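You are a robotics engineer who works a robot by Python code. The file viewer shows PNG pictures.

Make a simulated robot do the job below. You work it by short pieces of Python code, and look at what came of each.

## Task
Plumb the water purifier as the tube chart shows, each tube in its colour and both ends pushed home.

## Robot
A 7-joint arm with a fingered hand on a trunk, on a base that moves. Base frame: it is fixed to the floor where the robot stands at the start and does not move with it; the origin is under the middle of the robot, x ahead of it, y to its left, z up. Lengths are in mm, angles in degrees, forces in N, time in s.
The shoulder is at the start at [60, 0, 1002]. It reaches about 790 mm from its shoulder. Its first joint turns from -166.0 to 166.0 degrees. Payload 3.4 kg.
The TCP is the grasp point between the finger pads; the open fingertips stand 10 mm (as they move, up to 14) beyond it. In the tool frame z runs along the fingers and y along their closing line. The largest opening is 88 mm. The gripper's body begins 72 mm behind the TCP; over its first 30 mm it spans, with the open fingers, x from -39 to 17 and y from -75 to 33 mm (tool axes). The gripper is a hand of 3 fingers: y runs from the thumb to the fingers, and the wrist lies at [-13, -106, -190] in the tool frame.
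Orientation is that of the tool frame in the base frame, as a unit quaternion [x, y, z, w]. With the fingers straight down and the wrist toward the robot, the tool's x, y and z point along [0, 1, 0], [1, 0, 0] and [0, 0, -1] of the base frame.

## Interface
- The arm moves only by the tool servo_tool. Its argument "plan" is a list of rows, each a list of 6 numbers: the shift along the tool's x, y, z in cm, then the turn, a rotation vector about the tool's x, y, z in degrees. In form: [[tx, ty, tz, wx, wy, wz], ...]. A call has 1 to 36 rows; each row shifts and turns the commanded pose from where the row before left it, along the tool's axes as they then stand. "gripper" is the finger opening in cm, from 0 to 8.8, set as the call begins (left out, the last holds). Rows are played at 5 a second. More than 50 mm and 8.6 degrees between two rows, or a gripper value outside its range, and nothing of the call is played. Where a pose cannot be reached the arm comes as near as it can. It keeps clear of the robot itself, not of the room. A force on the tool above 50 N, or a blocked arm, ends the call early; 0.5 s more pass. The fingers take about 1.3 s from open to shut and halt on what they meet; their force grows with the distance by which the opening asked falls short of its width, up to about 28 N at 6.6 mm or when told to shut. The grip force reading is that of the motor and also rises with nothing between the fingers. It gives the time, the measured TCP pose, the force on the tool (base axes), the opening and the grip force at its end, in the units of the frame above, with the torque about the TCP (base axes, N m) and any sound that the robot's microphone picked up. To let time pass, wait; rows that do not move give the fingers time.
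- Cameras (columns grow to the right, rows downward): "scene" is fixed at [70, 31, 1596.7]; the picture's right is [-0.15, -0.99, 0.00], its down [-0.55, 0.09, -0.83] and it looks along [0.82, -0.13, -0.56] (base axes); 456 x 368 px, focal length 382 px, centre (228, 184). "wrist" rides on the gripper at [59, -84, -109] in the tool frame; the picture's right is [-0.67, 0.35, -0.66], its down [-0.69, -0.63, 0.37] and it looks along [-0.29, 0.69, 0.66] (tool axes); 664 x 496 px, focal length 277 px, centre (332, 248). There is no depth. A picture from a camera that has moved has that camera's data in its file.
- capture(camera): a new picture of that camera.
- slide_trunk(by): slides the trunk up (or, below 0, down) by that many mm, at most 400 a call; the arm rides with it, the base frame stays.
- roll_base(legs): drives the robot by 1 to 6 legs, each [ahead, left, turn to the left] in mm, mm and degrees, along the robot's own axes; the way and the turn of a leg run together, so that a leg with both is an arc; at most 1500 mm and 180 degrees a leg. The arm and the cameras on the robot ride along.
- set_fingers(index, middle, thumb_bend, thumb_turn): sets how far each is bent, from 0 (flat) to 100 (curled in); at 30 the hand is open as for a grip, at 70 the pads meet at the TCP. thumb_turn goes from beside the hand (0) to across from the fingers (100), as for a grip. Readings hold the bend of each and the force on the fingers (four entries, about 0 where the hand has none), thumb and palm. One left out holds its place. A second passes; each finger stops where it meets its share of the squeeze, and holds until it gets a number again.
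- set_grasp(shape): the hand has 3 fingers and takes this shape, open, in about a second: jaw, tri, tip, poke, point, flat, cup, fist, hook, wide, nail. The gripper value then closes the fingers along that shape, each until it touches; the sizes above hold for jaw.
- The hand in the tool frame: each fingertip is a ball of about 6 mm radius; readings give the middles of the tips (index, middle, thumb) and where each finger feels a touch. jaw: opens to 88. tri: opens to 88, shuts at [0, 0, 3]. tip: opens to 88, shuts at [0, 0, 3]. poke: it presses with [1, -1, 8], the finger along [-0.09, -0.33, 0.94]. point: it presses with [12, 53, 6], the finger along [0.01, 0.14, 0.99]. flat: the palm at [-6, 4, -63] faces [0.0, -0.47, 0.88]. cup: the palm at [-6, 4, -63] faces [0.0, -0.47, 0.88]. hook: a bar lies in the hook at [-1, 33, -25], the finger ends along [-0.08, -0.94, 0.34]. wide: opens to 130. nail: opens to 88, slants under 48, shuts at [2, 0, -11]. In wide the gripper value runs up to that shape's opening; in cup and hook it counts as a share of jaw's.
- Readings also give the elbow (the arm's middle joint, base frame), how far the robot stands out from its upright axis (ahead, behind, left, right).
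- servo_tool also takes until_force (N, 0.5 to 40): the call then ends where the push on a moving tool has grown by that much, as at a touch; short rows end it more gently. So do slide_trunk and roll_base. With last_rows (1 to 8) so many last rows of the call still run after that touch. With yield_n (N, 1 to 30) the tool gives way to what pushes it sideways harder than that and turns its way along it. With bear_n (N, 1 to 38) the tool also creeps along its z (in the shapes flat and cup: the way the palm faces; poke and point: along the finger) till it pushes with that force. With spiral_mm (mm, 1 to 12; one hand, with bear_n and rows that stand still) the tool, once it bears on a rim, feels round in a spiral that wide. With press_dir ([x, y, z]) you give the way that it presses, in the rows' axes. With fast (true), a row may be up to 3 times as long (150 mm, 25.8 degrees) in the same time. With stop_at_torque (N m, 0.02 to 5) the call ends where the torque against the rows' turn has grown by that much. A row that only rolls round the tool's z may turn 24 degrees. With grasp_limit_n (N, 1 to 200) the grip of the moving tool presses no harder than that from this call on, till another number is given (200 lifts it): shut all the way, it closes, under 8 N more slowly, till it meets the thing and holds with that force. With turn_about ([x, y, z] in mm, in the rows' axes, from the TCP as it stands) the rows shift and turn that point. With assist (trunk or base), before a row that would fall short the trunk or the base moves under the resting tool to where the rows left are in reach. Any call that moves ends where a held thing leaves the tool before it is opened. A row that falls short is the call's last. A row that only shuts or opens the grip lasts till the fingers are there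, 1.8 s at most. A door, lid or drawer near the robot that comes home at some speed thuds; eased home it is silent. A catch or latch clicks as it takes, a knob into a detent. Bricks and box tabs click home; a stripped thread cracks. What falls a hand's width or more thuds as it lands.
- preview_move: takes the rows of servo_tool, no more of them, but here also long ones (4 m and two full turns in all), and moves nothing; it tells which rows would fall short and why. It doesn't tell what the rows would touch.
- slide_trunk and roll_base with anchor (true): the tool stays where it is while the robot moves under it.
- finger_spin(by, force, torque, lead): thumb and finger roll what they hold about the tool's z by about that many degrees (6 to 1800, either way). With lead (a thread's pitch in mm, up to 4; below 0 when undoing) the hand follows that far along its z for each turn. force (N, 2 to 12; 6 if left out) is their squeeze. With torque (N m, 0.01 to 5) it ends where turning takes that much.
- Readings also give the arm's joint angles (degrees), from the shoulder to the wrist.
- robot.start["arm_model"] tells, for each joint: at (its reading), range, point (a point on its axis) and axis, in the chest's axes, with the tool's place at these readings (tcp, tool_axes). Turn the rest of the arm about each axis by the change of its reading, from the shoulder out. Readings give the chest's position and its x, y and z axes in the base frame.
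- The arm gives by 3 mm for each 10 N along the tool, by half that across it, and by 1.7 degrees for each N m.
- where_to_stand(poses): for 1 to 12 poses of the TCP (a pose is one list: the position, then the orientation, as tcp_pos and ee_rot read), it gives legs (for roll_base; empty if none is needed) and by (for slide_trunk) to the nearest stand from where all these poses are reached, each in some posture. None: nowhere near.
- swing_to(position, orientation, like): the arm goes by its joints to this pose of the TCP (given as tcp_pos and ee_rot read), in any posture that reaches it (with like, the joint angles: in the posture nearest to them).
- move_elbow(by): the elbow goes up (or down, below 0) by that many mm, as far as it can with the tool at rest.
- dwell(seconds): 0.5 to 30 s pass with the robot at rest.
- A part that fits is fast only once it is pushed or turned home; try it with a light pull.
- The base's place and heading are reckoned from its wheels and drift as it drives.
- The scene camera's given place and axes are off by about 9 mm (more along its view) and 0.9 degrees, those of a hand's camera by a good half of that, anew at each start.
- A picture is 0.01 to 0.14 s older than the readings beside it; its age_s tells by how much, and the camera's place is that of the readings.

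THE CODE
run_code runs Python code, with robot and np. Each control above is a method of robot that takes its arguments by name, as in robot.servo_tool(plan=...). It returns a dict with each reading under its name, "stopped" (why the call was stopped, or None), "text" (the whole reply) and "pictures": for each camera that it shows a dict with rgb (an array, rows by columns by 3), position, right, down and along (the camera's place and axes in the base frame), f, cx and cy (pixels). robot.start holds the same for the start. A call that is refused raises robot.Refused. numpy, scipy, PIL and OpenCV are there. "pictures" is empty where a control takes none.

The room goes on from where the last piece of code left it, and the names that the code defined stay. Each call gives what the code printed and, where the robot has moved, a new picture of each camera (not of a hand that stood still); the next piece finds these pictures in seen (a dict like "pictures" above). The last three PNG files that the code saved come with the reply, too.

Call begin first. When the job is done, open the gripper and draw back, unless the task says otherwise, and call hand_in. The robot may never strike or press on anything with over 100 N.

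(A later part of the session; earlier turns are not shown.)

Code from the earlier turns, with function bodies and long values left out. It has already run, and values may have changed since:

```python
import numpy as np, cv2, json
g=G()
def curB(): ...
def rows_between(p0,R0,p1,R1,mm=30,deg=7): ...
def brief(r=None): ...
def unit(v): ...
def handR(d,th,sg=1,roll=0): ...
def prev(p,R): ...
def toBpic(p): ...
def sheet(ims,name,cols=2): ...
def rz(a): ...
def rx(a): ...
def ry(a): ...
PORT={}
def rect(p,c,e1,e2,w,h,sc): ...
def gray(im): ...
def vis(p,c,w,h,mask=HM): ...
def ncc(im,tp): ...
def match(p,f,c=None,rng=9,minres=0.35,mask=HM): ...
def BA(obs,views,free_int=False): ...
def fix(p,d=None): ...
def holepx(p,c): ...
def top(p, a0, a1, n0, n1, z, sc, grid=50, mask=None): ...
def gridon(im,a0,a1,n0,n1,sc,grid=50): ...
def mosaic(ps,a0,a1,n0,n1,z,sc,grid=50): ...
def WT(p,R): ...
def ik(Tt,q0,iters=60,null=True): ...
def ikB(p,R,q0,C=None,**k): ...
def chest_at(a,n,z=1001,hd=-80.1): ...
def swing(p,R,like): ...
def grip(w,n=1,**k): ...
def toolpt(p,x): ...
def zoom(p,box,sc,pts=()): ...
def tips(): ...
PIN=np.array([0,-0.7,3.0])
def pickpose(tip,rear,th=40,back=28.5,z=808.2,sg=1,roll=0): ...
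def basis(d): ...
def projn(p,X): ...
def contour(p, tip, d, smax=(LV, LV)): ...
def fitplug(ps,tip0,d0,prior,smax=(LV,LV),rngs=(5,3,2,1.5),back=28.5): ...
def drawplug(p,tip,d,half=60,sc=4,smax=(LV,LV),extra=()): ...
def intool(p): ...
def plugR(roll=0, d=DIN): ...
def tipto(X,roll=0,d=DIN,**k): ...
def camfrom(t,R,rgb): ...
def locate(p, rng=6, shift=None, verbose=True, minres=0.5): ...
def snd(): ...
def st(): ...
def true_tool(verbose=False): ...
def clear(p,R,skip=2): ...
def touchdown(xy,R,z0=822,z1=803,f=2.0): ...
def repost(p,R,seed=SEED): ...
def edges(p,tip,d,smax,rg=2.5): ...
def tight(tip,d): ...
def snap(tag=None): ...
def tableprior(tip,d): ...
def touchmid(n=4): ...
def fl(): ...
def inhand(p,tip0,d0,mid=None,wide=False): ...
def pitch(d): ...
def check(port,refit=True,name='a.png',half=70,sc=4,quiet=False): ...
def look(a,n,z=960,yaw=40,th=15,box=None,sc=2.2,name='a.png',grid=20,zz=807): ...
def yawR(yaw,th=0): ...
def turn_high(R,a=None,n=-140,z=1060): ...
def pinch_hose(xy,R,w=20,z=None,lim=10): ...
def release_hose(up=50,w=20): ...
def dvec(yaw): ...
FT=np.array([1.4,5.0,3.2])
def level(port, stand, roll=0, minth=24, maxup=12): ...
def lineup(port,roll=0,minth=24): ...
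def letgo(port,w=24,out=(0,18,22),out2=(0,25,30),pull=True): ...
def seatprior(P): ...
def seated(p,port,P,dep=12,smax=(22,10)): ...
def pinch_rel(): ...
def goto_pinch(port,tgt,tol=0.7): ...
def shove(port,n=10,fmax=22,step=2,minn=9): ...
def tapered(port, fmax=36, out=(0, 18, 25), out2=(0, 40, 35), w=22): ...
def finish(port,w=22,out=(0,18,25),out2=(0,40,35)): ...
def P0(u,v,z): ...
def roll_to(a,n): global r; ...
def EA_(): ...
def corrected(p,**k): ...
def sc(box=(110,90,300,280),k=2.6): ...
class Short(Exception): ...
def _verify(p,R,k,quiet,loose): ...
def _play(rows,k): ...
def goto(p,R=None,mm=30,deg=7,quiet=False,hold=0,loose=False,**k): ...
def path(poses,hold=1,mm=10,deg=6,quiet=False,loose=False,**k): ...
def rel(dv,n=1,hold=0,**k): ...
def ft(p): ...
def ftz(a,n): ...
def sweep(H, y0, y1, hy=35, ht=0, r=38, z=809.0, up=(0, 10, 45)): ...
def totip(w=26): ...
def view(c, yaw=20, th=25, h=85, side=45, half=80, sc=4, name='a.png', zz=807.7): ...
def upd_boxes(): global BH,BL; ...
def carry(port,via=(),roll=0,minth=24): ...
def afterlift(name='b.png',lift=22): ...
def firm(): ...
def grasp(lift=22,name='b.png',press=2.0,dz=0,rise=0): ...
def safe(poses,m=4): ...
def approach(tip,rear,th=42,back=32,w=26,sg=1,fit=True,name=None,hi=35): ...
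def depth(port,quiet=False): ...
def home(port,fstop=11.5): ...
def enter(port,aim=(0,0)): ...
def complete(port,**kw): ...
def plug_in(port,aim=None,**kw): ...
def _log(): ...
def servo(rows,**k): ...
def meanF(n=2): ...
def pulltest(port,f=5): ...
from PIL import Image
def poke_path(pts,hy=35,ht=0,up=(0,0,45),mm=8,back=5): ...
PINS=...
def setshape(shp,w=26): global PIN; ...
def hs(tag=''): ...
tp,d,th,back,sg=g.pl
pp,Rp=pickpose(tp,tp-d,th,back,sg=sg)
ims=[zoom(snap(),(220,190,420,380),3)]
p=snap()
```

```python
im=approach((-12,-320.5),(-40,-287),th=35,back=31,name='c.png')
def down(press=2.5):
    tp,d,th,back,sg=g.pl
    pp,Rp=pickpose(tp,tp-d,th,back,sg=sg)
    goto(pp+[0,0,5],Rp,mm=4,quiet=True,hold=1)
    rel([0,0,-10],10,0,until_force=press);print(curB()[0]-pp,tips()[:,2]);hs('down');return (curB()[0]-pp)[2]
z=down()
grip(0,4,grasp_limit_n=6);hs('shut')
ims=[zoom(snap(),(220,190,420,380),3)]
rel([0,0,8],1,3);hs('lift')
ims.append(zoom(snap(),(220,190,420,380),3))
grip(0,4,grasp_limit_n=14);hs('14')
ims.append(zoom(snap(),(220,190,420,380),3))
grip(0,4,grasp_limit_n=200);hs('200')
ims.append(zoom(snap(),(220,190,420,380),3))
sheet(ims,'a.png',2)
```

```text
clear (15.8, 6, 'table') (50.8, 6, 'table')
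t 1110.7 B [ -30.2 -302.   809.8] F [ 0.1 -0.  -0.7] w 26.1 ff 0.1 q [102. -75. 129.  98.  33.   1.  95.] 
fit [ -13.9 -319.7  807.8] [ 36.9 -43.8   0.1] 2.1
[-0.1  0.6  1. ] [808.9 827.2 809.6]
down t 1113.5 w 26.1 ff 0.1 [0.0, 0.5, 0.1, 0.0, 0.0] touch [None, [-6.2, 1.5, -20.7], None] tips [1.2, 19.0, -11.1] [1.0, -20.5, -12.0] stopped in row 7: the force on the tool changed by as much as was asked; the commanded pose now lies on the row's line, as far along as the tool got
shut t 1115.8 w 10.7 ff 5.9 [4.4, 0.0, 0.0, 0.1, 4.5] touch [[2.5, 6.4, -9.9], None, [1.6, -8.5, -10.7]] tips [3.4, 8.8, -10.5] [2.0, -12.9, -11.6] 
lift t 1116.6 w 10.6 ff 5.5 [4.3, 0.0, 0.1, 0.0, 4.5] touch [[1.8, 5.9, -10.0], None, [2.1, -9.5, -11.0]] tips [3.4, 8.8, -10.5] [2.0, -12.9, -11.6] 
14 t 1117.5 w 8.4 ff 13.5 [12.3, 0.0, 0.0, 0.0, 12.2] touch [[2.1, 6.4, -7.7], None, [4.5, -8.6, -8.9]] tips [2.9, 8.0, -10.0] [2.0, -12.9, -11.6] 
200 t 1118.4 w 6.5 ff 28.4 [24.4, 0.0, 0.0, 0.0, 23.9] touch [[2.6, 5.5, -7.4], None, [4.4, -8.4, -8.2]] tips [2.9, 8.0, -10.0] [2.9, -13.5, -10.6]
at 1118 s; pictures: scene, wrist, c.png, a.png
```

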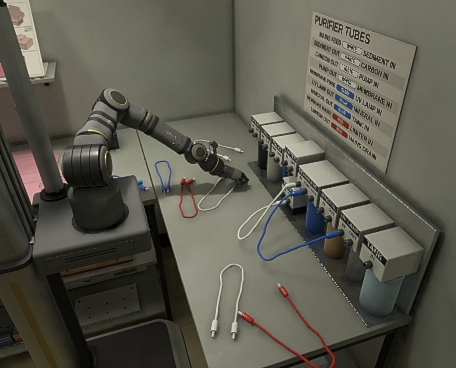

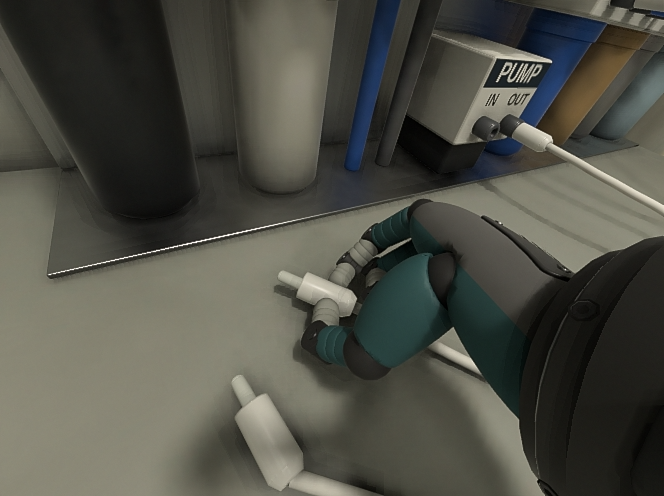

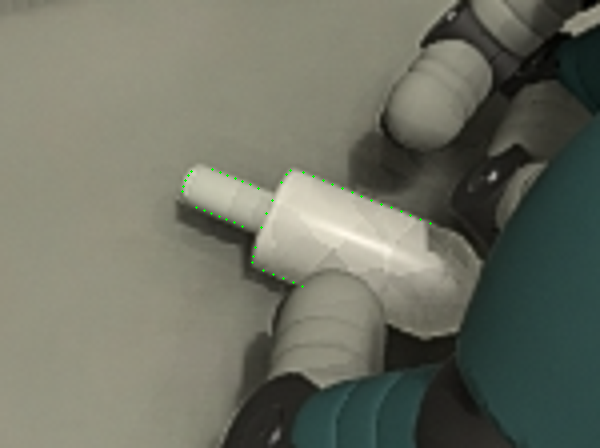

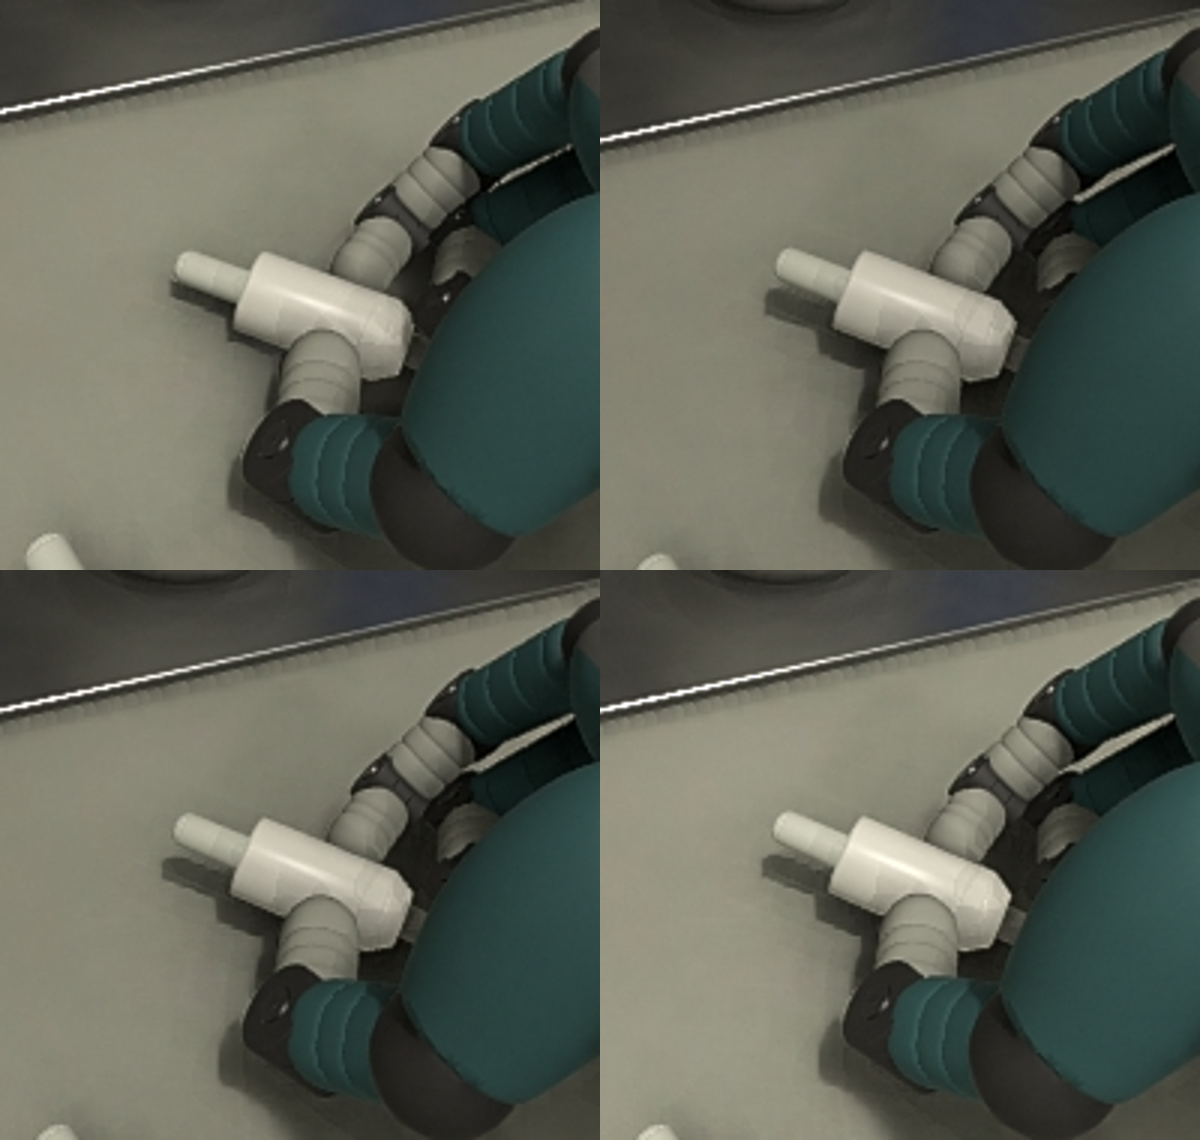

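```python
def ih(tag='',wide=False):
    touchmid(3);p=snap();g.tip,g.dir,c=inhand(p,g.tip,g.dir,wide=wide)
    print(tag,'t',g.r['time'],'tip',g.tip,'pitch',pitch(g.dir),'yaw',round(g.dir[1]*57.3,1),'c',round(c,1),'w',g.r['gripper_width'],'ff',g.r['finger_force'],'touch',g.touch.ravel())
    return drawplug(intool(p),g.tip,g.dir,half=60,smax=(22,8))
t_=np.radians(35);g.dir=np.array([np.cos(t_),0,np.sin(t_)]);g.tip=np.array([3,-1,-9])+31*g.dir
print(g.bias)
ims=[ih('start')]
g.r=robot.dwell(seconds=15);ims.append(ih('waited'))
rel([0,0,12],1,0)
for i in range(3): rel([15,0,0],1,0);rel([-15,0,0],1,0);rel([0,0,-10],1,0);rel([0,0,10],1,0)
rel([0,0,0],1,1);ims.append(ih('jiggled'))
sheet(ims,'a.png',3)
```

```text
[0. 0. 0.]
start t 1119.4 tip [29.1 -3.1  7.7] pitch 30.1 yaw -1.8 c 4.9 w 6.2 ff 27.9 touch [ 2.2  5.6 -7.4  4.  -9.  -7.8]
waited t 1135.9 tip [24.7 -4.4 11.4] pitch 41.0 yaw -1.8 c 12.9 w 7.8 ff 12.7 touch [ 3.2  4.  -7.5  1.  -9.7 -9.7]
jiggled t 1150.5 tip [31.2 -2.6  3.7] pitch 22.5 yaw 0.9 c 12.6 w 5.5 ff 28.3 touch [ 2.1  4.9 -9.1  2.9 -9.  -9. ]
at 1151 s; pictures: scene, wrist, a.png
```

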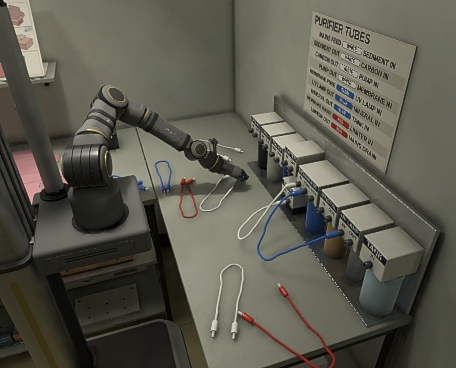

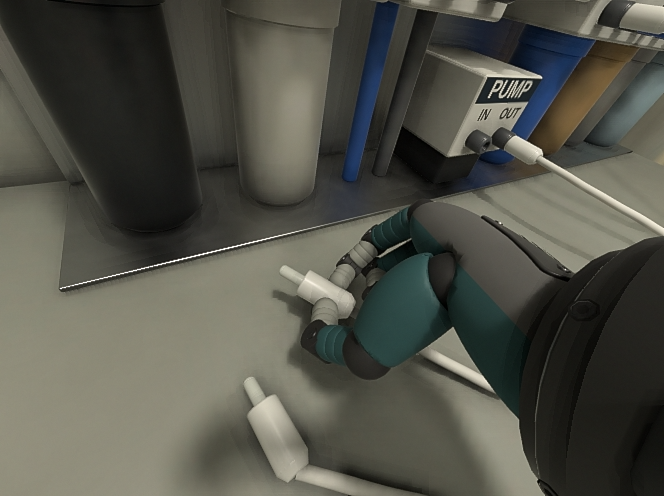

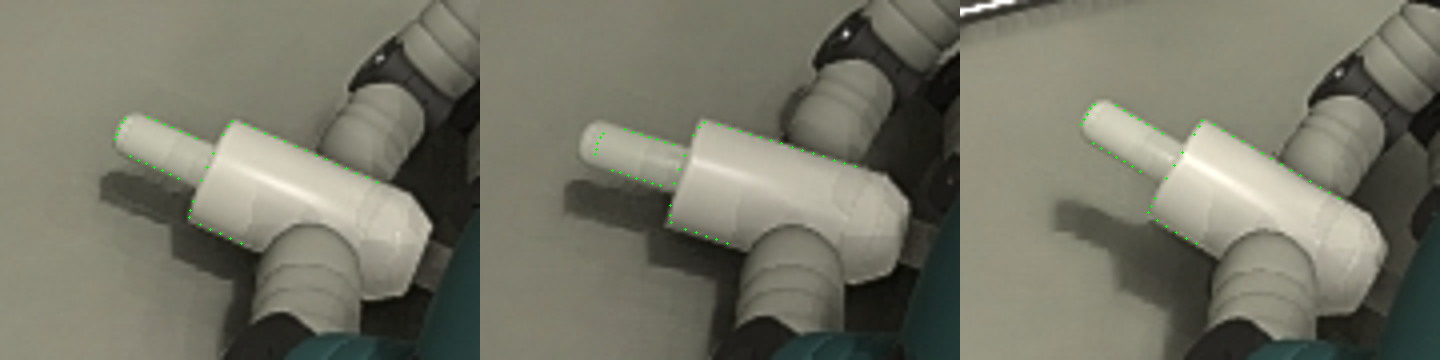

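```python
def log(n=20,dt=0.5):
    for i in range(n):
        g.r=robot.dwell(seconds=dt);t=g.r.get('touch')
        print(g.r['time'],g.r['gripper_width'],g.r['finger_force'],g.r['finger forces'][:5],t and t[0],t and t[1],t and t[2])
log(24)
im=ih('end');Image.fromarray(im).save('a.png')
```

```text
1151.0 5.5 27.9 [25.7, 0.0, 0.0, 0.0, 26.1] [3.6, 5.0, -8.7] None [2.5, -8.2, -9.1]
1151.5 5.5 28.1 [25.7, 0.1, 0.0, 0.1, 26.1] [3.5, 5.7, -8.7] None [2.8, -8.4, -9.2]
1152.1 5.5 27.6 [25.8, 0.0, 0.0, 0.1, 26.1] [2.9, 4.6, -8.9] None [2.8, -8.4, -9.2]
1152.6 5.5 28.5 [25.8, 0.0, 0.0, 0.0, 26.1] [2.7, 5.3, -9.2] None [3.0, -8.9, -8.7]
1153.1 5.5 27.9 [25.8, 0.1, 0.0, 0.1, 26.0] [3.9, 4.9, -8.5] None [2.5, -8.8, -9.4]
1153.6 4.8 27.8 [26.1, 0.0, 0.0, 0.1, 26.2] [1.6, 5.2, -9.0] None [2.1, -9.0, -7.6]
1154.1 4.8 28.2 [26.1, 0.1, 0.1, 0.0, 26.4] [2.3, 5.5, -9.8] None [2.1, -9.3, -7.1]
1154.6 4.8 27.9 [26.1, 0.1, 0.0, 0.1, 26.3] [1.5, 4.7, -9.1] None [2.0, -8.9, -7.9]
1155.1 4.8 28.3 [26.2, 0.0, 0.0, 0.0, 26.2] [2.0, 5.2, -8.5] None [1.9, -9.2, -7.3]
1155.6 4.8 28.0 [26.1, 0.0, 0.0, 0.0, 26.3] [1.5, 4.3, -8.5] None [1.4, -8.7, -7.8]
1156.1 4.8 28.3 [26.2, 0.0, 0.0, 0.0, 26.4] [1.5, 4.9, -8.4] None [2.1, -8.8, -7.4]
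1156.7 4.8 28.4 [26.1, 0.1, 0.0, 0.1, 26.3] [2.6, 4.6, -9.0] None [1.7, -8.5, -8.0]
1157.2 4.8 28.2 [26.2, 0.1, 0.0, 0.0, 26.4] [2.5, 4.3, -9.3] None [1.8, -8.4, -8.0]
1157.7 4.8 28.5 [26.2, 0.0, 0.0, 0.0, 26.3] [2.1, 4.9, -9.2] None [2.3, -9.0, -8.1]
1158.2 4.8 28.3 [26.0, 0.1, 0.1, 0.0, 26.4] [1.2, 4.9, -9.3] None [1.6, -8.9, -8.1]
1158.7 4.8 27.9 [26.1, 0.0, 0.1, 0.0, 26.3] [2.2, 5.3, -9.4] None [1.6, -9.1, -7.4]
1159.2 4.8 27.2 [26.1, 0.1, 0.0, 0.1, 26.2] [2.2, 4.6, -9.0] None [2.4, -8.0, -7.9]
1159.7 4.8 28.1 [26.0, 0.0, 0.0, 0.0, 26.4] [1.4, 5.3, -9.4] None [2.6, -10.0, -7.7]
1160.2 4.8 28.5 [26.1, 0.0, 0.1, 0.0, 26.3] [2.5, 4.8, -9.0] None [1.8, -9.2, -8.1]
1160.7 4.8 27.9 [26.0, 0.0, 0.0, 0.1, 26.3] [3.1, 5.4, -8.2] None [2.3, -9.5, -7.7]
1161.2 4.5 28.3 [26.8, 0.0, 0.0, 0.0, 27.1] [1.5, 4.7, -9.2] None [1.6, -9.1, -7.4]
1161.8 3.8 27.6 [27.2, 0.0, 0.1, 0.1, 27.4] [1.4, 6.3, -9.1] None [2.0, -8.0, -8.1]
1162.3 3.6 27.9 [27.1, 0.1, 0.0, 0.1, 27.5] [2.0, 6.1, -8.5] None [2.3, -8.0, -8.0]
1162.8 3.6 27.1 [27.2, 0.0, 0.1, 0.1, 27.5] [2.1, 5.7, -8.6] None [1.9, -7.7, -8.6]
end t 1163.8 tip [30.3 -2.3  5. ] pitch 23.6 yaw -0.3 c 14.9 w 3.6 ff 27.9 touch [ 2.1  6.  -8.8  1.4 -7.9 -8.2]
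at 1164 s; pictures: scene, wrist, a.png
```

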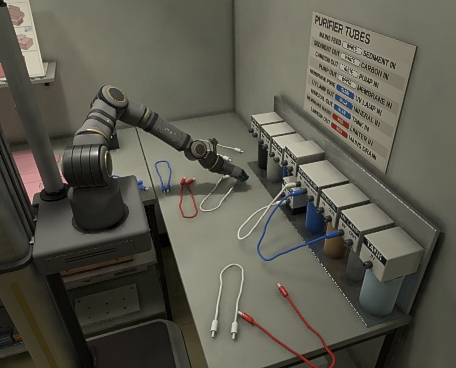

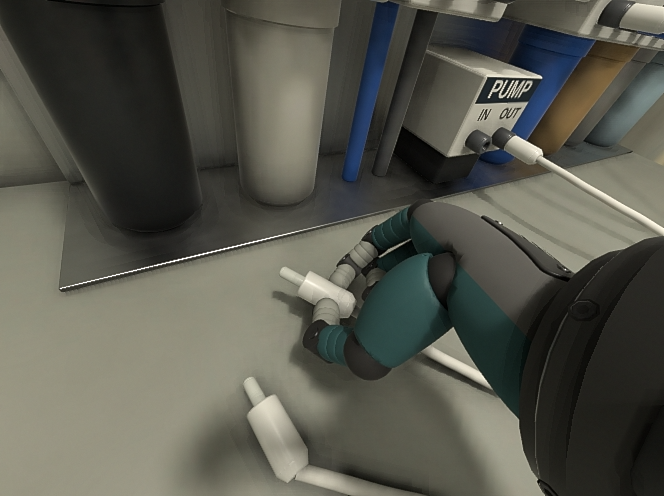

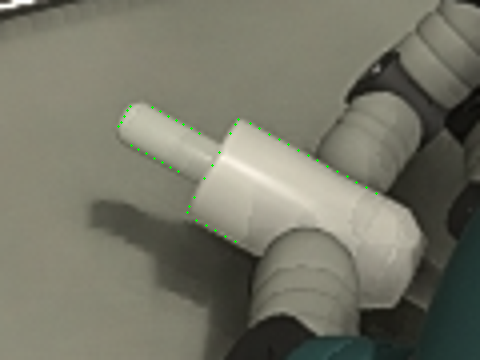

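```python
log(3)
rel([0,0,-19],3,1,grasp_limit_n=10);grip(26,2,grasp_limit_n=200);rel([0,0,30],2,2)
p=snap();Image.fromarray(top(p,-100,80,-380,-200,807.7,4,10)).save('a.png')
```

```text
1164.3 3.6 27.4 [27.2, 0.0, 0.0, 0.0, 27.5] [2.5, 5.8, -8.9] None [2.2, -8.3, -7.8]
1164.8 3.6 27.9 [27.2, 0.0, 0.0, 0.0, 27.4] [2.1, 6.3, -9.4] None [2.1, -8.4, -8.1]
1165.3 3.6 28.0 [27.2, 0.0, 0.0, 0.0, 27.4] [2.1, 5.8, -9.2] None [1.7, -8.1, -8.2]
at 1169 s; pictures: scene, wrist, a.png
```

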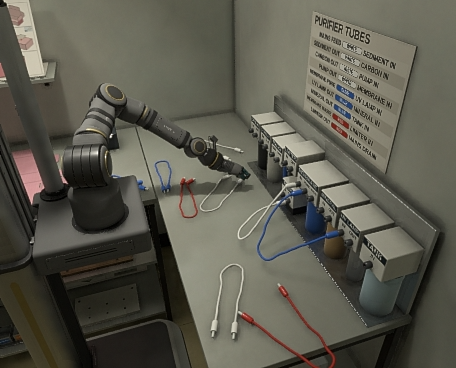

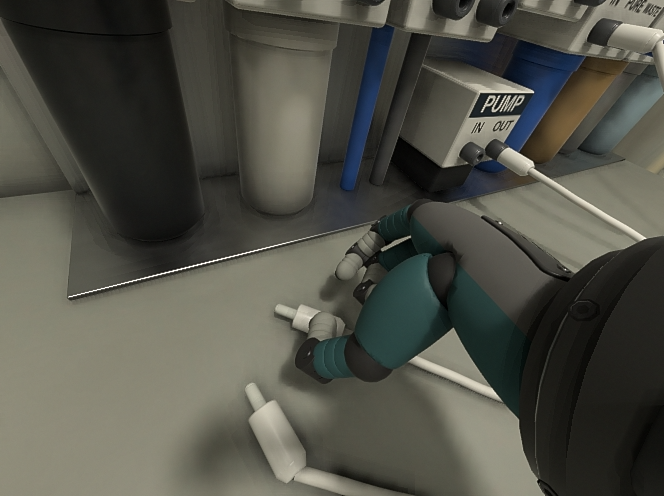

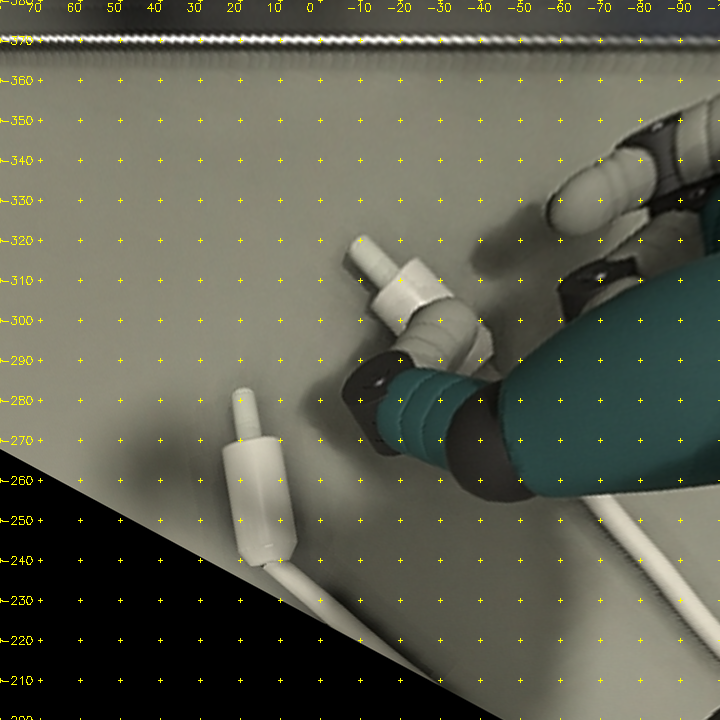

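```python
im=approach((-8,-319.5),(-38,-288),th=27,back=32,name='c.png')
z=down(2.5)
grip(0,5,grasp_limit_n=6,bear_n=3);hs('shut');print(curB()[0])
ims=[zoom(snap(),(220,190,420,380),3)]
rel([0,0,10],1,3);hs('lift')
grip(0,3,grasp_limit_n=16);hs('16')
t_=np.radians(27);g.dir=np.array([np.cos(t_),0,np.sin(t_)]);g.tip=np.array([2,-1,-11])+32*g.dir
ims=[ih('start')]
log(12,1.5)
ims.append(ih('end'))
sheet(ims,'a.png',2)
```

```text
clear (19.2, 5, 'table') (54.2, 5, 'table')
t 1171.3 B [ -28.8 -298.   806.5] F [-0.2  1.  -0.3] w 26.1 ff 0.1 q [105. -72. 130.  96.  30.   7.  86.] 
fit [  -8.7 -316.4  807.7] [ 39.5 -41.5   0. ] 1.7
[-1.  -0.4 -0.8] [807.4 829.3 808.5]
down t 1174.9 w 27.3 ff 0.2 [0.1, 1.2, 0.0, 0.1, 0.1] touch [None, [-6.0, 1.1, -20.2], None] tips [2.0, 18.8, -11.0] [1.2, -20.6, -12.4] stopped in row 10: the force on the tool changed by as much as was asked; the commanded pose now lies on the row's line, as far along as the tool got
shut t 1177.9 w 11.0 ff 6.3 [6.3, 0.1, 0.1, 0.0, 6.8] touch [[2.0, 7.2, -10.4], None, [1.5, -9.0, -11.4]] tips [3.1, 10.1, -11.5] [1.9, -12.7, -11.9] 
[ -28.  -297.   794.9]
lift t 1178.8 w 11.1 ff 6.3 [5.3, 0.1, 0.0, 0.0, 5.5] touch [[3.2, 6.0, -11.1], None, [2.3, -8.8, -11.9]] tips [3.1, 10.1, -11.5] [1.9, -12.7, -11.9] 
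16 t 1179.5 w 9.4 ff 15.4 [12.8, 0.0, 0.0, 0.0, 12.9] touch [[4.6, 6.0, -10.3], None, [2.0, -7.9, -11.5]] tips [4.5, 9.1, -10.8] [1.3, -11.8, -12.2] 
start t 1180.8 tip [28.1 -2.6  8.3] pitch 37.8 yaw -2.4 c 15.4 w 9.1 ff 15.8 touch [  4.9   6.2 -10.9   1.8  -7.8 -11.2]
1182.3 9.3 16.1 [13.7, 0.0, 0.0, 0.0, 13.8] [4.8, 5.8, -11.0] None [2.7, -9.5, -11.2]
1183.8 9.5 16.1 [14.7, 0.1, 0.0, 0.0, 14.9] [4.9, 5.9, -11.3] None [4.0, -8.6, -11.9]
1185.3 9.4 16.1 [15.0, 0.0, 0.0, 0.0, 14.9] [5.8, 6.1, -11.0] None [4.2, -9.0, -11.9]
1186.8 9.4 16.0 [15.1, 0.1, 0.0, 0.0, 15.0] [6.5, 6.3, -11.3] None [4.5, -9.2, -12.4]
1188.3 9.4 16.0 [15.0, 0.1, 0.0, 0.0, 15.0] [6.0, 5.1, -10.7] None [5.5, -9.2, -12.1]
1189.8 9.4 16.1 [15.1, 0.0, 0.1, 0.0, 15.1] [5.9, 6.1, -11.6] None [5.1, -8.9, -12.2]
1191.3 9.4 15.9 [14.9, 0.0, 0.0, 0.0, 15.1] [5.3, 5.3, -10.7] None [4.8, -9.3, -12.3]
1192.8 7.7 16.3 [14.0, 0.0, 0.0, 0.1, 14.1] [3.6, 6.5, -9.6] None [4.4, -7.4, -12.3]
1194.3 8.6 16.0 [14.2, 0.0, 0.0, 0.0, 14.5] [2.6, 7.4, -11.5] None [3.7, -7.0, -13.7]
1195.8 8.5 15.5 [14.6, 0.1, 0.0, 0.0, 14.3] [2.6, 6.9, -10.8] None [3.4, -7.2, -12.8]
1197.3 8.5 15.9 [14.6, 0.0, 0.0, 0.1, 14.3] [2.9, 6.7, -10.9] None [3.6, -7.9, -13.0]
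1198.8 8.7 15.9 [14.2, 0.0, 0.0, 0.0, 14.2] [4.0, 5.2, -10.8] None [1.1, -8.8, -10.6]
end t 1200.0 tip [32.7 -3.4  2.7] pitch 23.6 yaw -2.0 c 4.8 w 8.0 ff 15.4 touch [  4.    5.4 -10.7   1.3  -8.8 -10.8]
at 1200 s; pictures: scene, wrist, c.png, a.png
```

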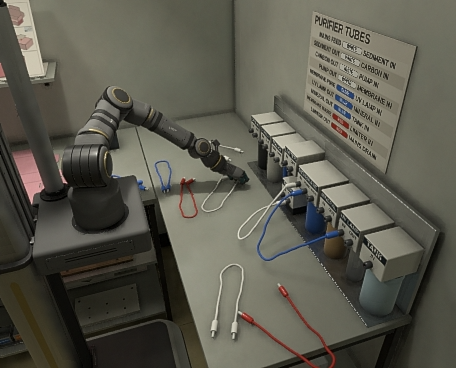

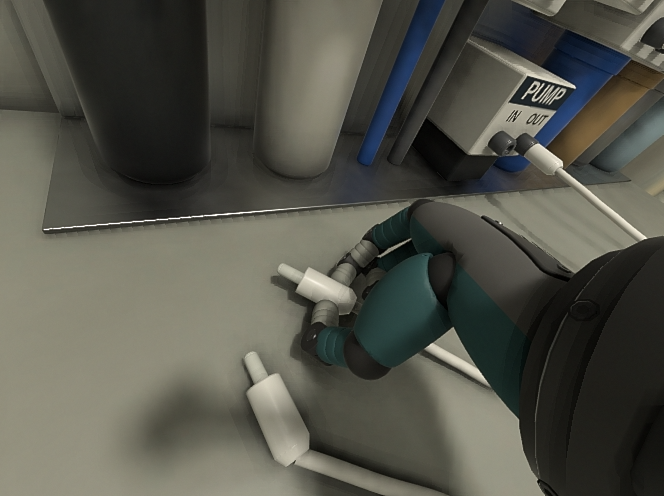

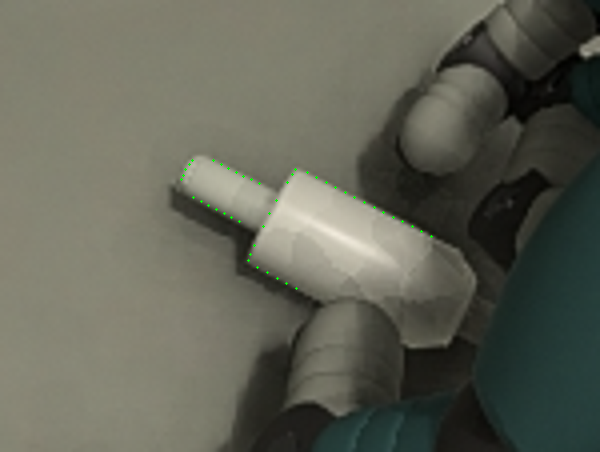

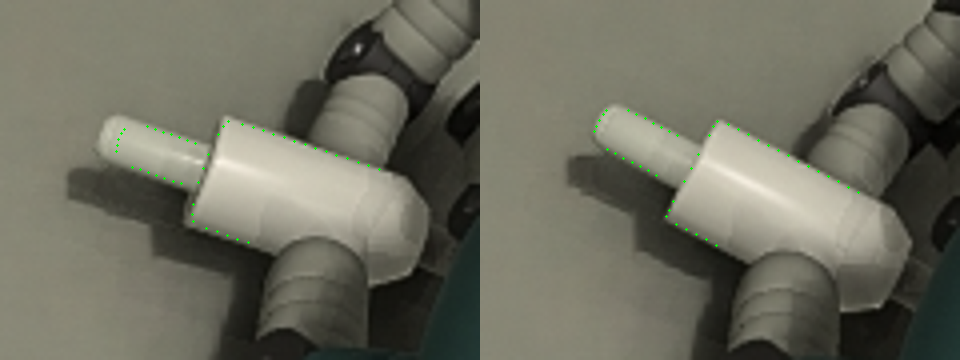

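```python
def setdown(h=10):
    rel([0,0,-h+1],2,1,grasp_limit_n=8);grip(26,2,grasp_limit_n=200);rel([0,0,30],2,1)
setdown(10)
setshape('jaw',26)
tp,d=g.pl[:2]
pp,Rp=pickpose(tp,tp-d,20,27);goto(pp+[0,0,22],Rp,hold=2,quiet=True)
p=snap();Image.fromarray(top(p,-100,80,-380,-200,807.7,4,10)).save('a.png')
```

```text
at 1208 s; pictures: scene, wrist, a.png
```

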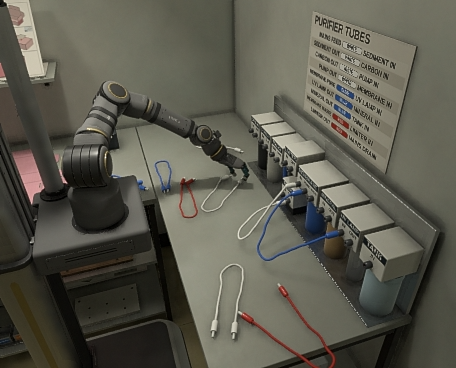

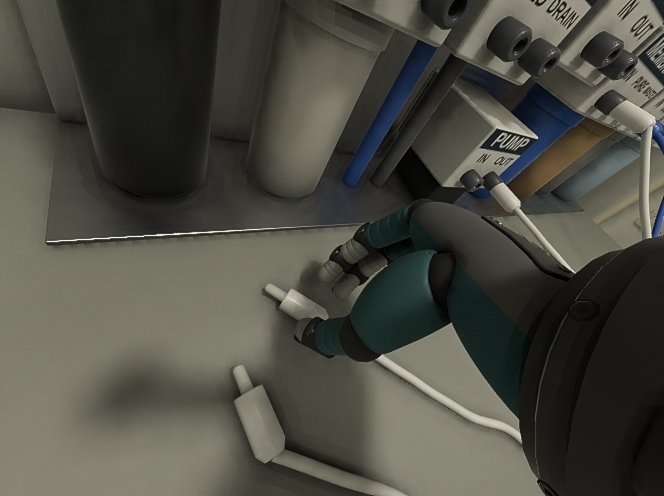

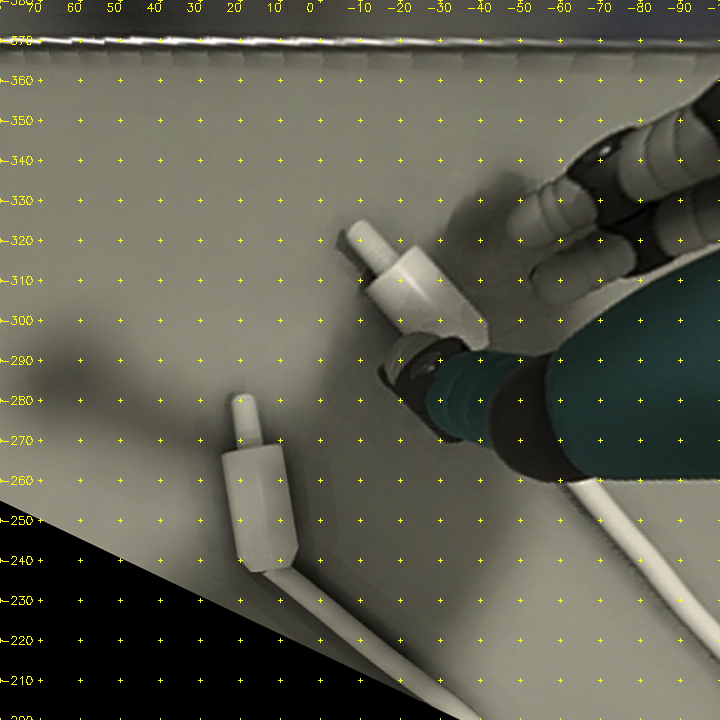

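```python
PINS['jaw']=np.array([0,-0.5,3.2]);PIN=PINS['jaw']
im=approach((-7.5,-323.5),(-39,-292),th=8,back=25,name='c.png')
z=down(2.5)
grip(0,5,grasp_limit_n=13);hs('shut');print(curB()[0])
rel([0,0,10],1,3);hs('lift')
def ih2(tag=''):
    p=snap();q=intool(p);pr=lambda tip,d: np.array([d[1]*57.3/3,(tip[1]+1.5)/1.0,(tip[2]-d[2]*25-3)/1.0])
    g.tip,g.dir,c=fitplug([q],g.tip,g.dir,pr,smax=(18,8),rngs=(5,3,2,1.5))
    print(tag,'t',g.r['time'],'tip',g.tip,'pitch',pitch(g.dir),'yaw',round(g.dir[1]*57.3,1),'c',round(c,1))
    return drawplug(q,g.tip,g.dir,half=60,smax=(18,8))
t_=np.radians(8);g.dir=np.array([np.cos(t_),0,np.sin(t_)]);g.tip=np.array([0,-1,3])+25*g.dir
ims=[ih2('start')]
log(4,1.5)
grip(0,3,grasp_limit_n=200);hs('200')
ims.append(ih2('200'))
log(10,1.5)
ims.append(ih2('end'))
sheet(ims,'a.png',3)
```

```text
clear (37.4, 5, 'table') (44.9, 7, 10)
t 1209.7 B [ -26.5 -306.2  821. ] F [-0.1  0.2  0.3] w 25.3 ff 0.1 q [110. -75. 126.  79.  24.  34.  79.] 
fit [  -8.1 -322.9  807.7] [ 38.1 -42.8  -0.1] 1.7
[ 0.7  1.1 -0.5] [808.4 806.4 808.3]
down t 1212.6 w 24.9 ff 0.0 [0.1, 1.4, 0.0, 0.1, 0.0] touch [None, [-12.6, 17.2, 10.6], None] tips [5.1, 19.1, 3.3] [-0.8, -18.8, 2.5] stopped in row 9: the force on the tool changed by as much as was asked; the commanded pose now lies on the row's line, as far along as the tool got
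shut t 1214.6 w 9.3 ff 12.7 [7.6, 5.3, 0.0, 0.1, 11.8] touch [[5.2, 6.7, 4.0], [-10.0, 7.4, 4.3], [0.1, -7.4, 2.5]] tips [4.4, 10.6, 2.7] [0.1, -10.5, 2.5] 
[ -24.7 -305.2  809.7]
lift t 1215.5 w 9.2 ff 12.9 [7.5, 4.2, 0.1, 0.0, 11.8] touch [[5.4, 7.2, 3.6], [-10.3, 7.3, 2.7], [-0.1, -6.4, 2.9]] tips [4.4, 10.6, 2.7] [0.1, -10.5, 2.5] 
start t 1215.5 tip [25.2 -1.7  6.3] pitch 7.5 yaw 0.8 c 4.0
1217.0 9.1 13.4 [7.4, 4.5, 0.1, 0.0, 12.1] [4.4, 7.5, 3.8] [-9.2, 7.3, 3.2] [0.6, -8.3, 3.1]
1218.5 9.1 12.9 [7.5, 4.5, 0.0, 0.1, 12.2] [4.1, 6.8, 4.5] [-8.7, 6.6, 3.1] [-0.1, -7.3, 3.4]
1220.0 9.1 12.9 [7.4, 4.6, 0.0, 0.0, 12.1] [4.0, 7.5, 4.4] [-8.9, 7.0, 3.2] [-0.4, -8.5, 3.1]
1221.5 9.1 12.7 [7.4, 4.6, 0.0, 0.0, 12.2] [4.3, 7.2, 3.4] [-9.1, 7.2, 2.8] [-0.2, -7.2, 3.5]
200 t 1222.2 w 8.1 ff 27.9 [16.6, 9.9, 0.1, 0.0, 26.6] touch [[3.7, 6.9, 4.1], [-8.6, 7.0, 2.2], [0.1, -6.4, 2.0]] tips [4.1, 10.1, 3.1] [0.1, -10.5, 2.5] 
200 t 1222.2 tip [25.  -1.9  6.9] pitch 8.9 yaw 0.3 c 4.4
1223.7 8.0 27.8 [16.5, 10.2, 0.0, 0.1, 27.2] [3.6, 7.4, 4.4] [-9.5, 6.5, 1.9] [-0.2, -7.4, 3.1]
1225.2 8.0 27.8 [16.5, 10.2, 0.0, 0.0, 27.2] [4.3, 7.0, 4.3] [-8.8, 6.6, 1.6] [0.5, -7.3, 2.4]
1226.7 7.3 27.7 [16.6, 10.4, 0.0, 0.0, 27.4] [4.7, 6.8, 4.7] [-10.2, 7.0, 2.4] [-0.3, -7.0, 3.0]
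1228.2 7.3 27.9 [16.5, 10.3, 0.1, 0.0, 27.4] [4.2, 6.7, 3.8] [-10.2, 6.9, 1.9] [0.2, -7.2, 2.9]
1229.7 7.3 28.1 [16.5, 10.2, 0.0, 0.0, 27.3] [5.7, 7.4, 3.8] [-10.5, 6.6, 2.0] [-0.2, -6.2, 2.4]
1231.2 7.4 28.7 [15.6, 11.3, 0.0, 0.0, 27.3] [5.7, 7.1, 3.8] [-9.6, 7.2, 2.3] [-0.5, -8.2, 3.2]
1232.7 7.4 27.7 [15.6, 11.3, 0.0, 0.0, 27.3] [4.7, 7.5, 4.2] [-9.5, 7.1, 1.5] [-0.4, -8.4, 3.0]
1234.2 7.4 27.9 [15.6, 11.3, 0.1, 0.0, 27.3] [4.5, 7.0, 4.0] [-9.6, 6.6, 2.3] [0.3, -7.6, 3.2]
1235.7 7.4 27.5 [15.6, 11.3, 0.1, 0.1, 27.2] [5.2, 7.3, 3.4] [-9.8, 7.2, 1.8] [-0.6, -6.9, 2.9]
1237.2 7.4 28.0 [15.8, 11.2, 0.0, 0.1, 27.5] [4.7, 7.2, 4.3] [-9.6, 7.3, 1.7] [0.1, -7.8, 3.4]
end t 1237.2 tip [24.9 -0.5  9.9] pitch 17.3 yaw 4.7 c 7.6
at 1237 s; pictures: scene, wrist, c.png, a.png
```

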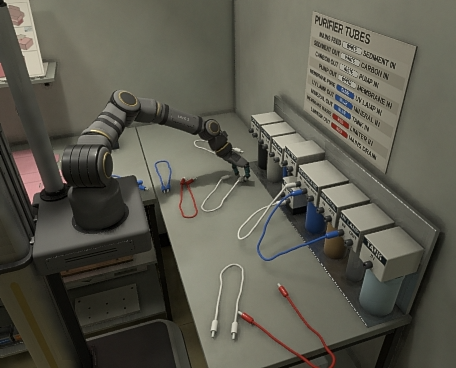

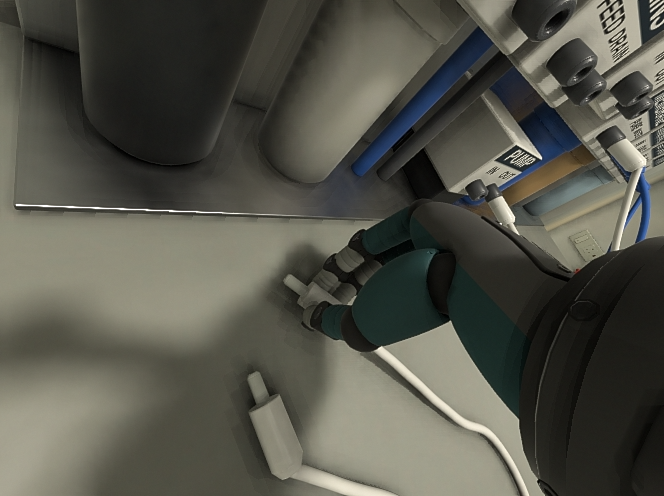

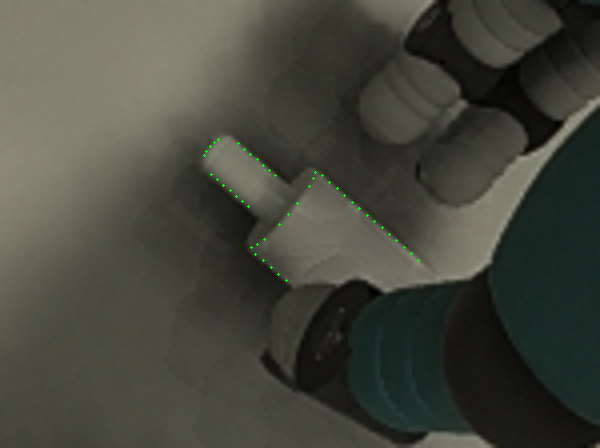

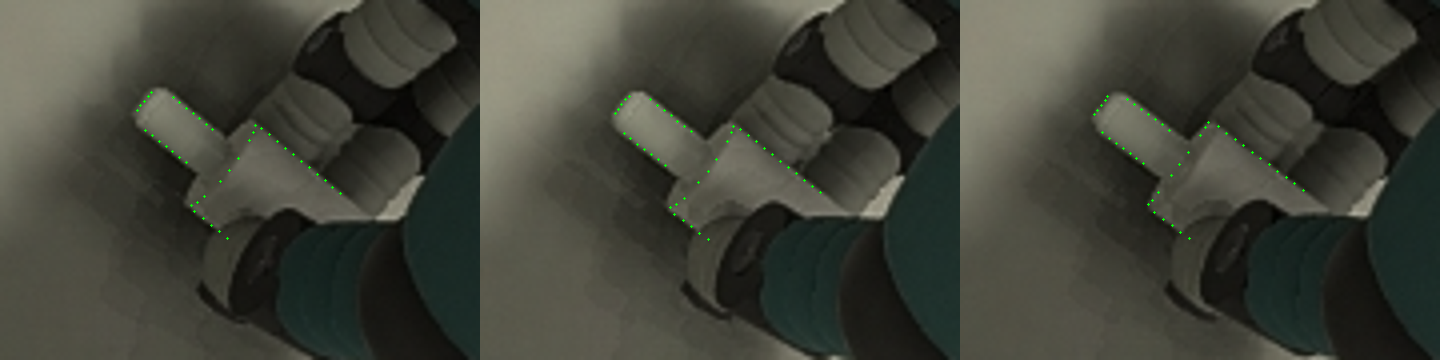

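```python
grip(0,2,grasp_limit_n=13)
p0,R0=curB()
R1=yawR(25,10)
path(safe([((-90,-285,822),yawR(35,10)),((-170,-275,822),R1)]),mm=10,hold=1)
rel([0,0,-14],7,0,until_force=2);grip(26,2,grasp_limit_n=200);rel([0,0,40],2,1)
setshape('tip',26)
view((-150,-280),yaw=25,th=28,h=80,side=50,half=110,sc=3.5);brief()
```

```text
t 1242.0 B [-168.3 -273.7  822. ] F [ 0.4 -0.4  0.5] w 8.5 ff 13.3 q [111. -71. 123. 100.  31.  28.  82.] 
t 1251.0 B [-201.6 -287.1  887.6] F [ 0.1  0.2 -0.3] w 25.7 ff 0.2 q [111. -55. 122. 118.  35.   5.  75.]
at 1251 s; pictures: scene, wrist, a.png
```

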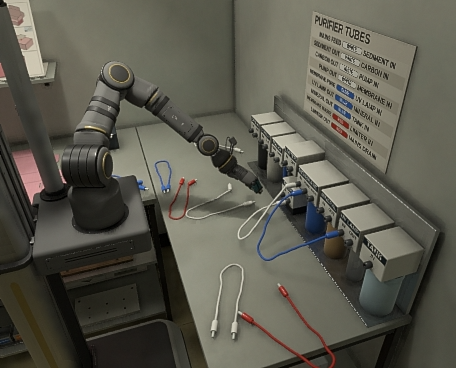

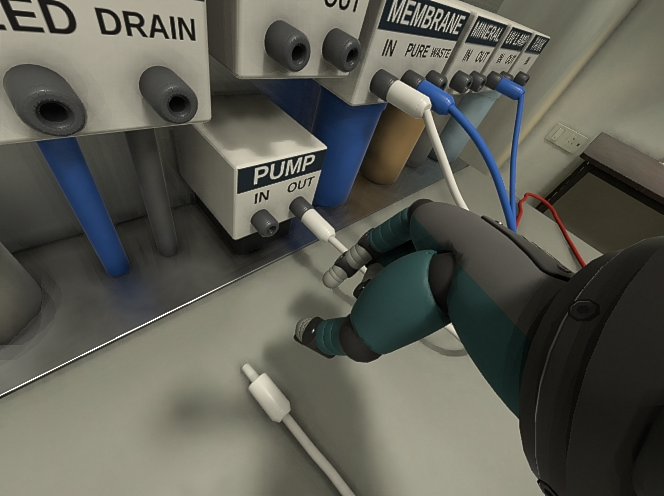

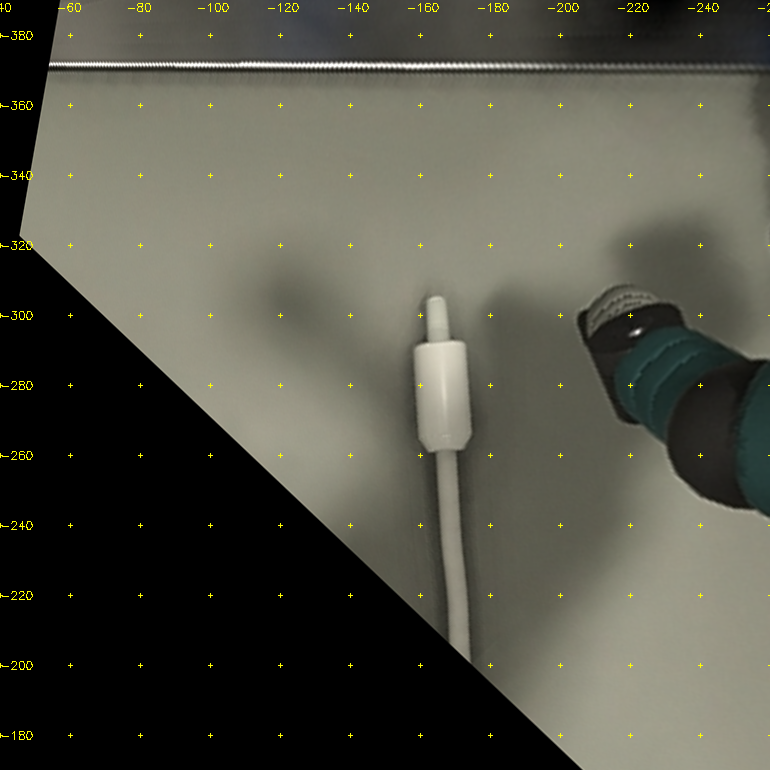

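```python
im=approach((-164.5,-305),(-167.5,-261),th=44,back=32,name='c.png')
i2=grasp()
if i2 is not None:
    P=PORT['Pi']
    tipto(P+[10,45,-5],mm=12,quiet=True);tipto(P+[0,24,0],mm=10,hold=2);lineup('Pi',minth=38)
```

```text
clear (22.3, 6, 'table') (57.3, 6, 'table')
t 1253.4 B [-166.  -269.9  819.8] F [-0.3 -0.  -0.7] w 25.6 ff 0.1 q [ 96. -85. 123. 108.  17.  16. 148.] 
fit [-162.9 -303.5  807.8] [  3.9 -57.2   0.2] 2.3
closed 10.8 5.5 [[0.9, 8.3, 3.6], None, [0.3, -8.5, 4.0]]
limit lifted 13.0 8.9
inhand [26.7 -1.8 23.9] 39.0 c 10.9 w 10.1 ff 12.4 touch [ 2.   7.2  3.1  1.7 -6.8  3.2]
t 1265.5 B [-223.4 -307.9  862.4] F [-0.1 -0.9 -0.2] w 10.2 ff 12.7 q [111. -72. 123. 104.   5.  21. 142.] 
off [ 1.4 23.1  2.8] dir [-1.7  5.4] | hand [29.3 -1.1 21.3] 33.6 c 5.9 | F [-0.2  0.2 -0.3] ff 12.7 w 10.2 
level: up 4.4 clear at home (-0.7, 2, 27) ik 0.0 [116. -78. 119.  95.  19.  24. 127.]
off [ 0.4 14.5  1.5] dir [-0.2  5.5] | hand [29.6 -1.1 20.9] 32.6 c 5.8 | F [-0.   0.  -0.5] ff 12.7 w 10.2
at 1270 s; pictures: scene, wrist, c.png, b.png, a.png
```

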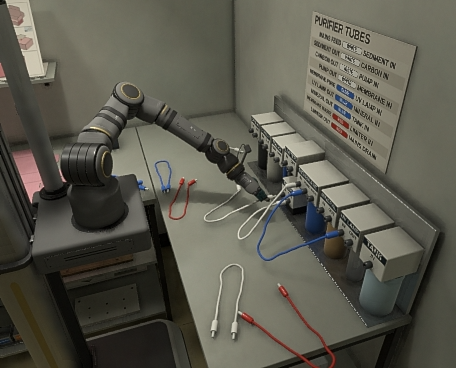

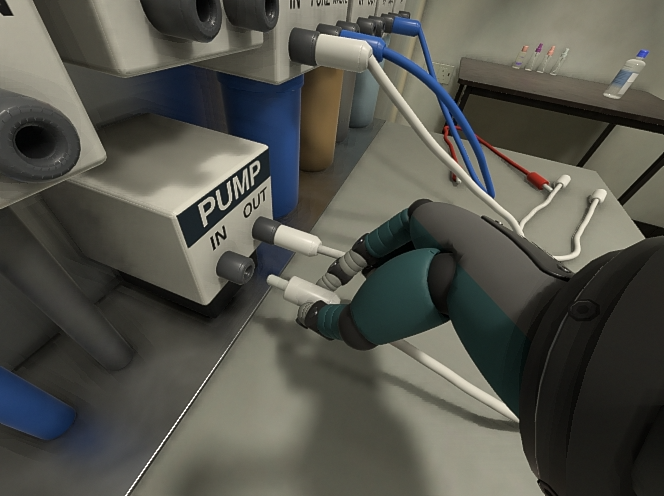

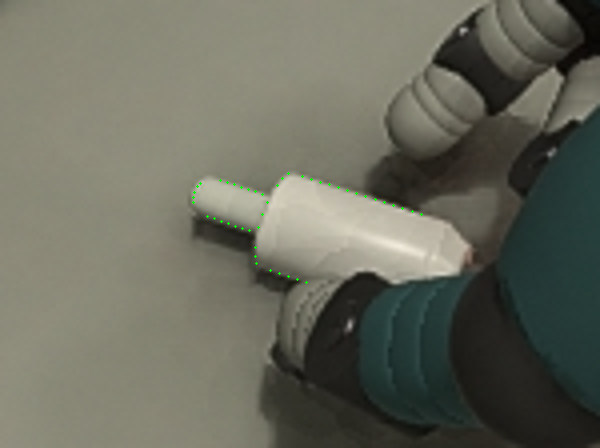

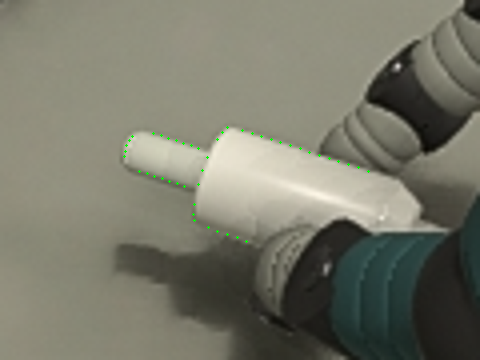

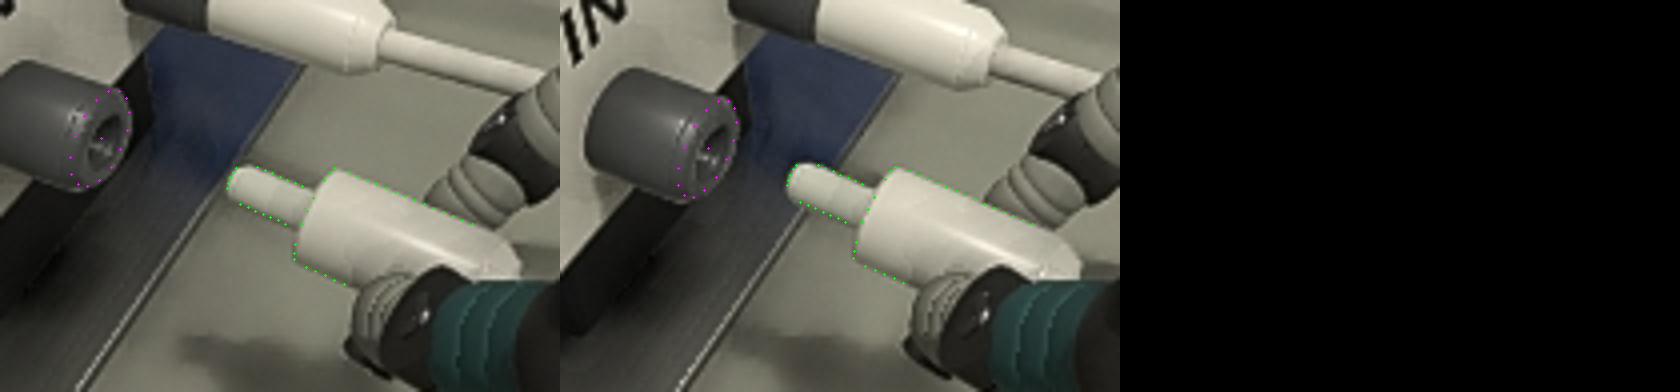

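```python
print(plug_in('Pi',out=(0,25,18),out2=(0,45,25)))
```

```text
off [-0.3  4.8 -1.3] dir [-0.8  5.8] | hand [29.7 -0.7 20.8] 32.3 c 6.4 | F [ 0.3  0.2 -0.4] ff 12.5 w 10.2 
off [-0.5  3.6 -1.3] dir [0.1 4.7] | hand [29.1 -1.3 21.1] 33.3 c 6.1 | F [ 0.5  1.  -0.3] ff 13.1 w 10.2 
off [-0.4  1.4 -1.8] dir [-0.5  3.3] | hand [27.5 -0.7 20.8] 34.8 c 4.2 | F [ 1.3  3.7 -0.1] ff 28.3 w 9.0 
off [-0.3  1.4 -1.8] dir [-0.3  3.2] | hand [27.1 -1.  20.6] 34.8 c 6.3 | F [0.7 6.7 1.3] ff 28.3 w 8.1 
on the rim?
False
at 1276 s; pictures: scene, wrist, b.png
```

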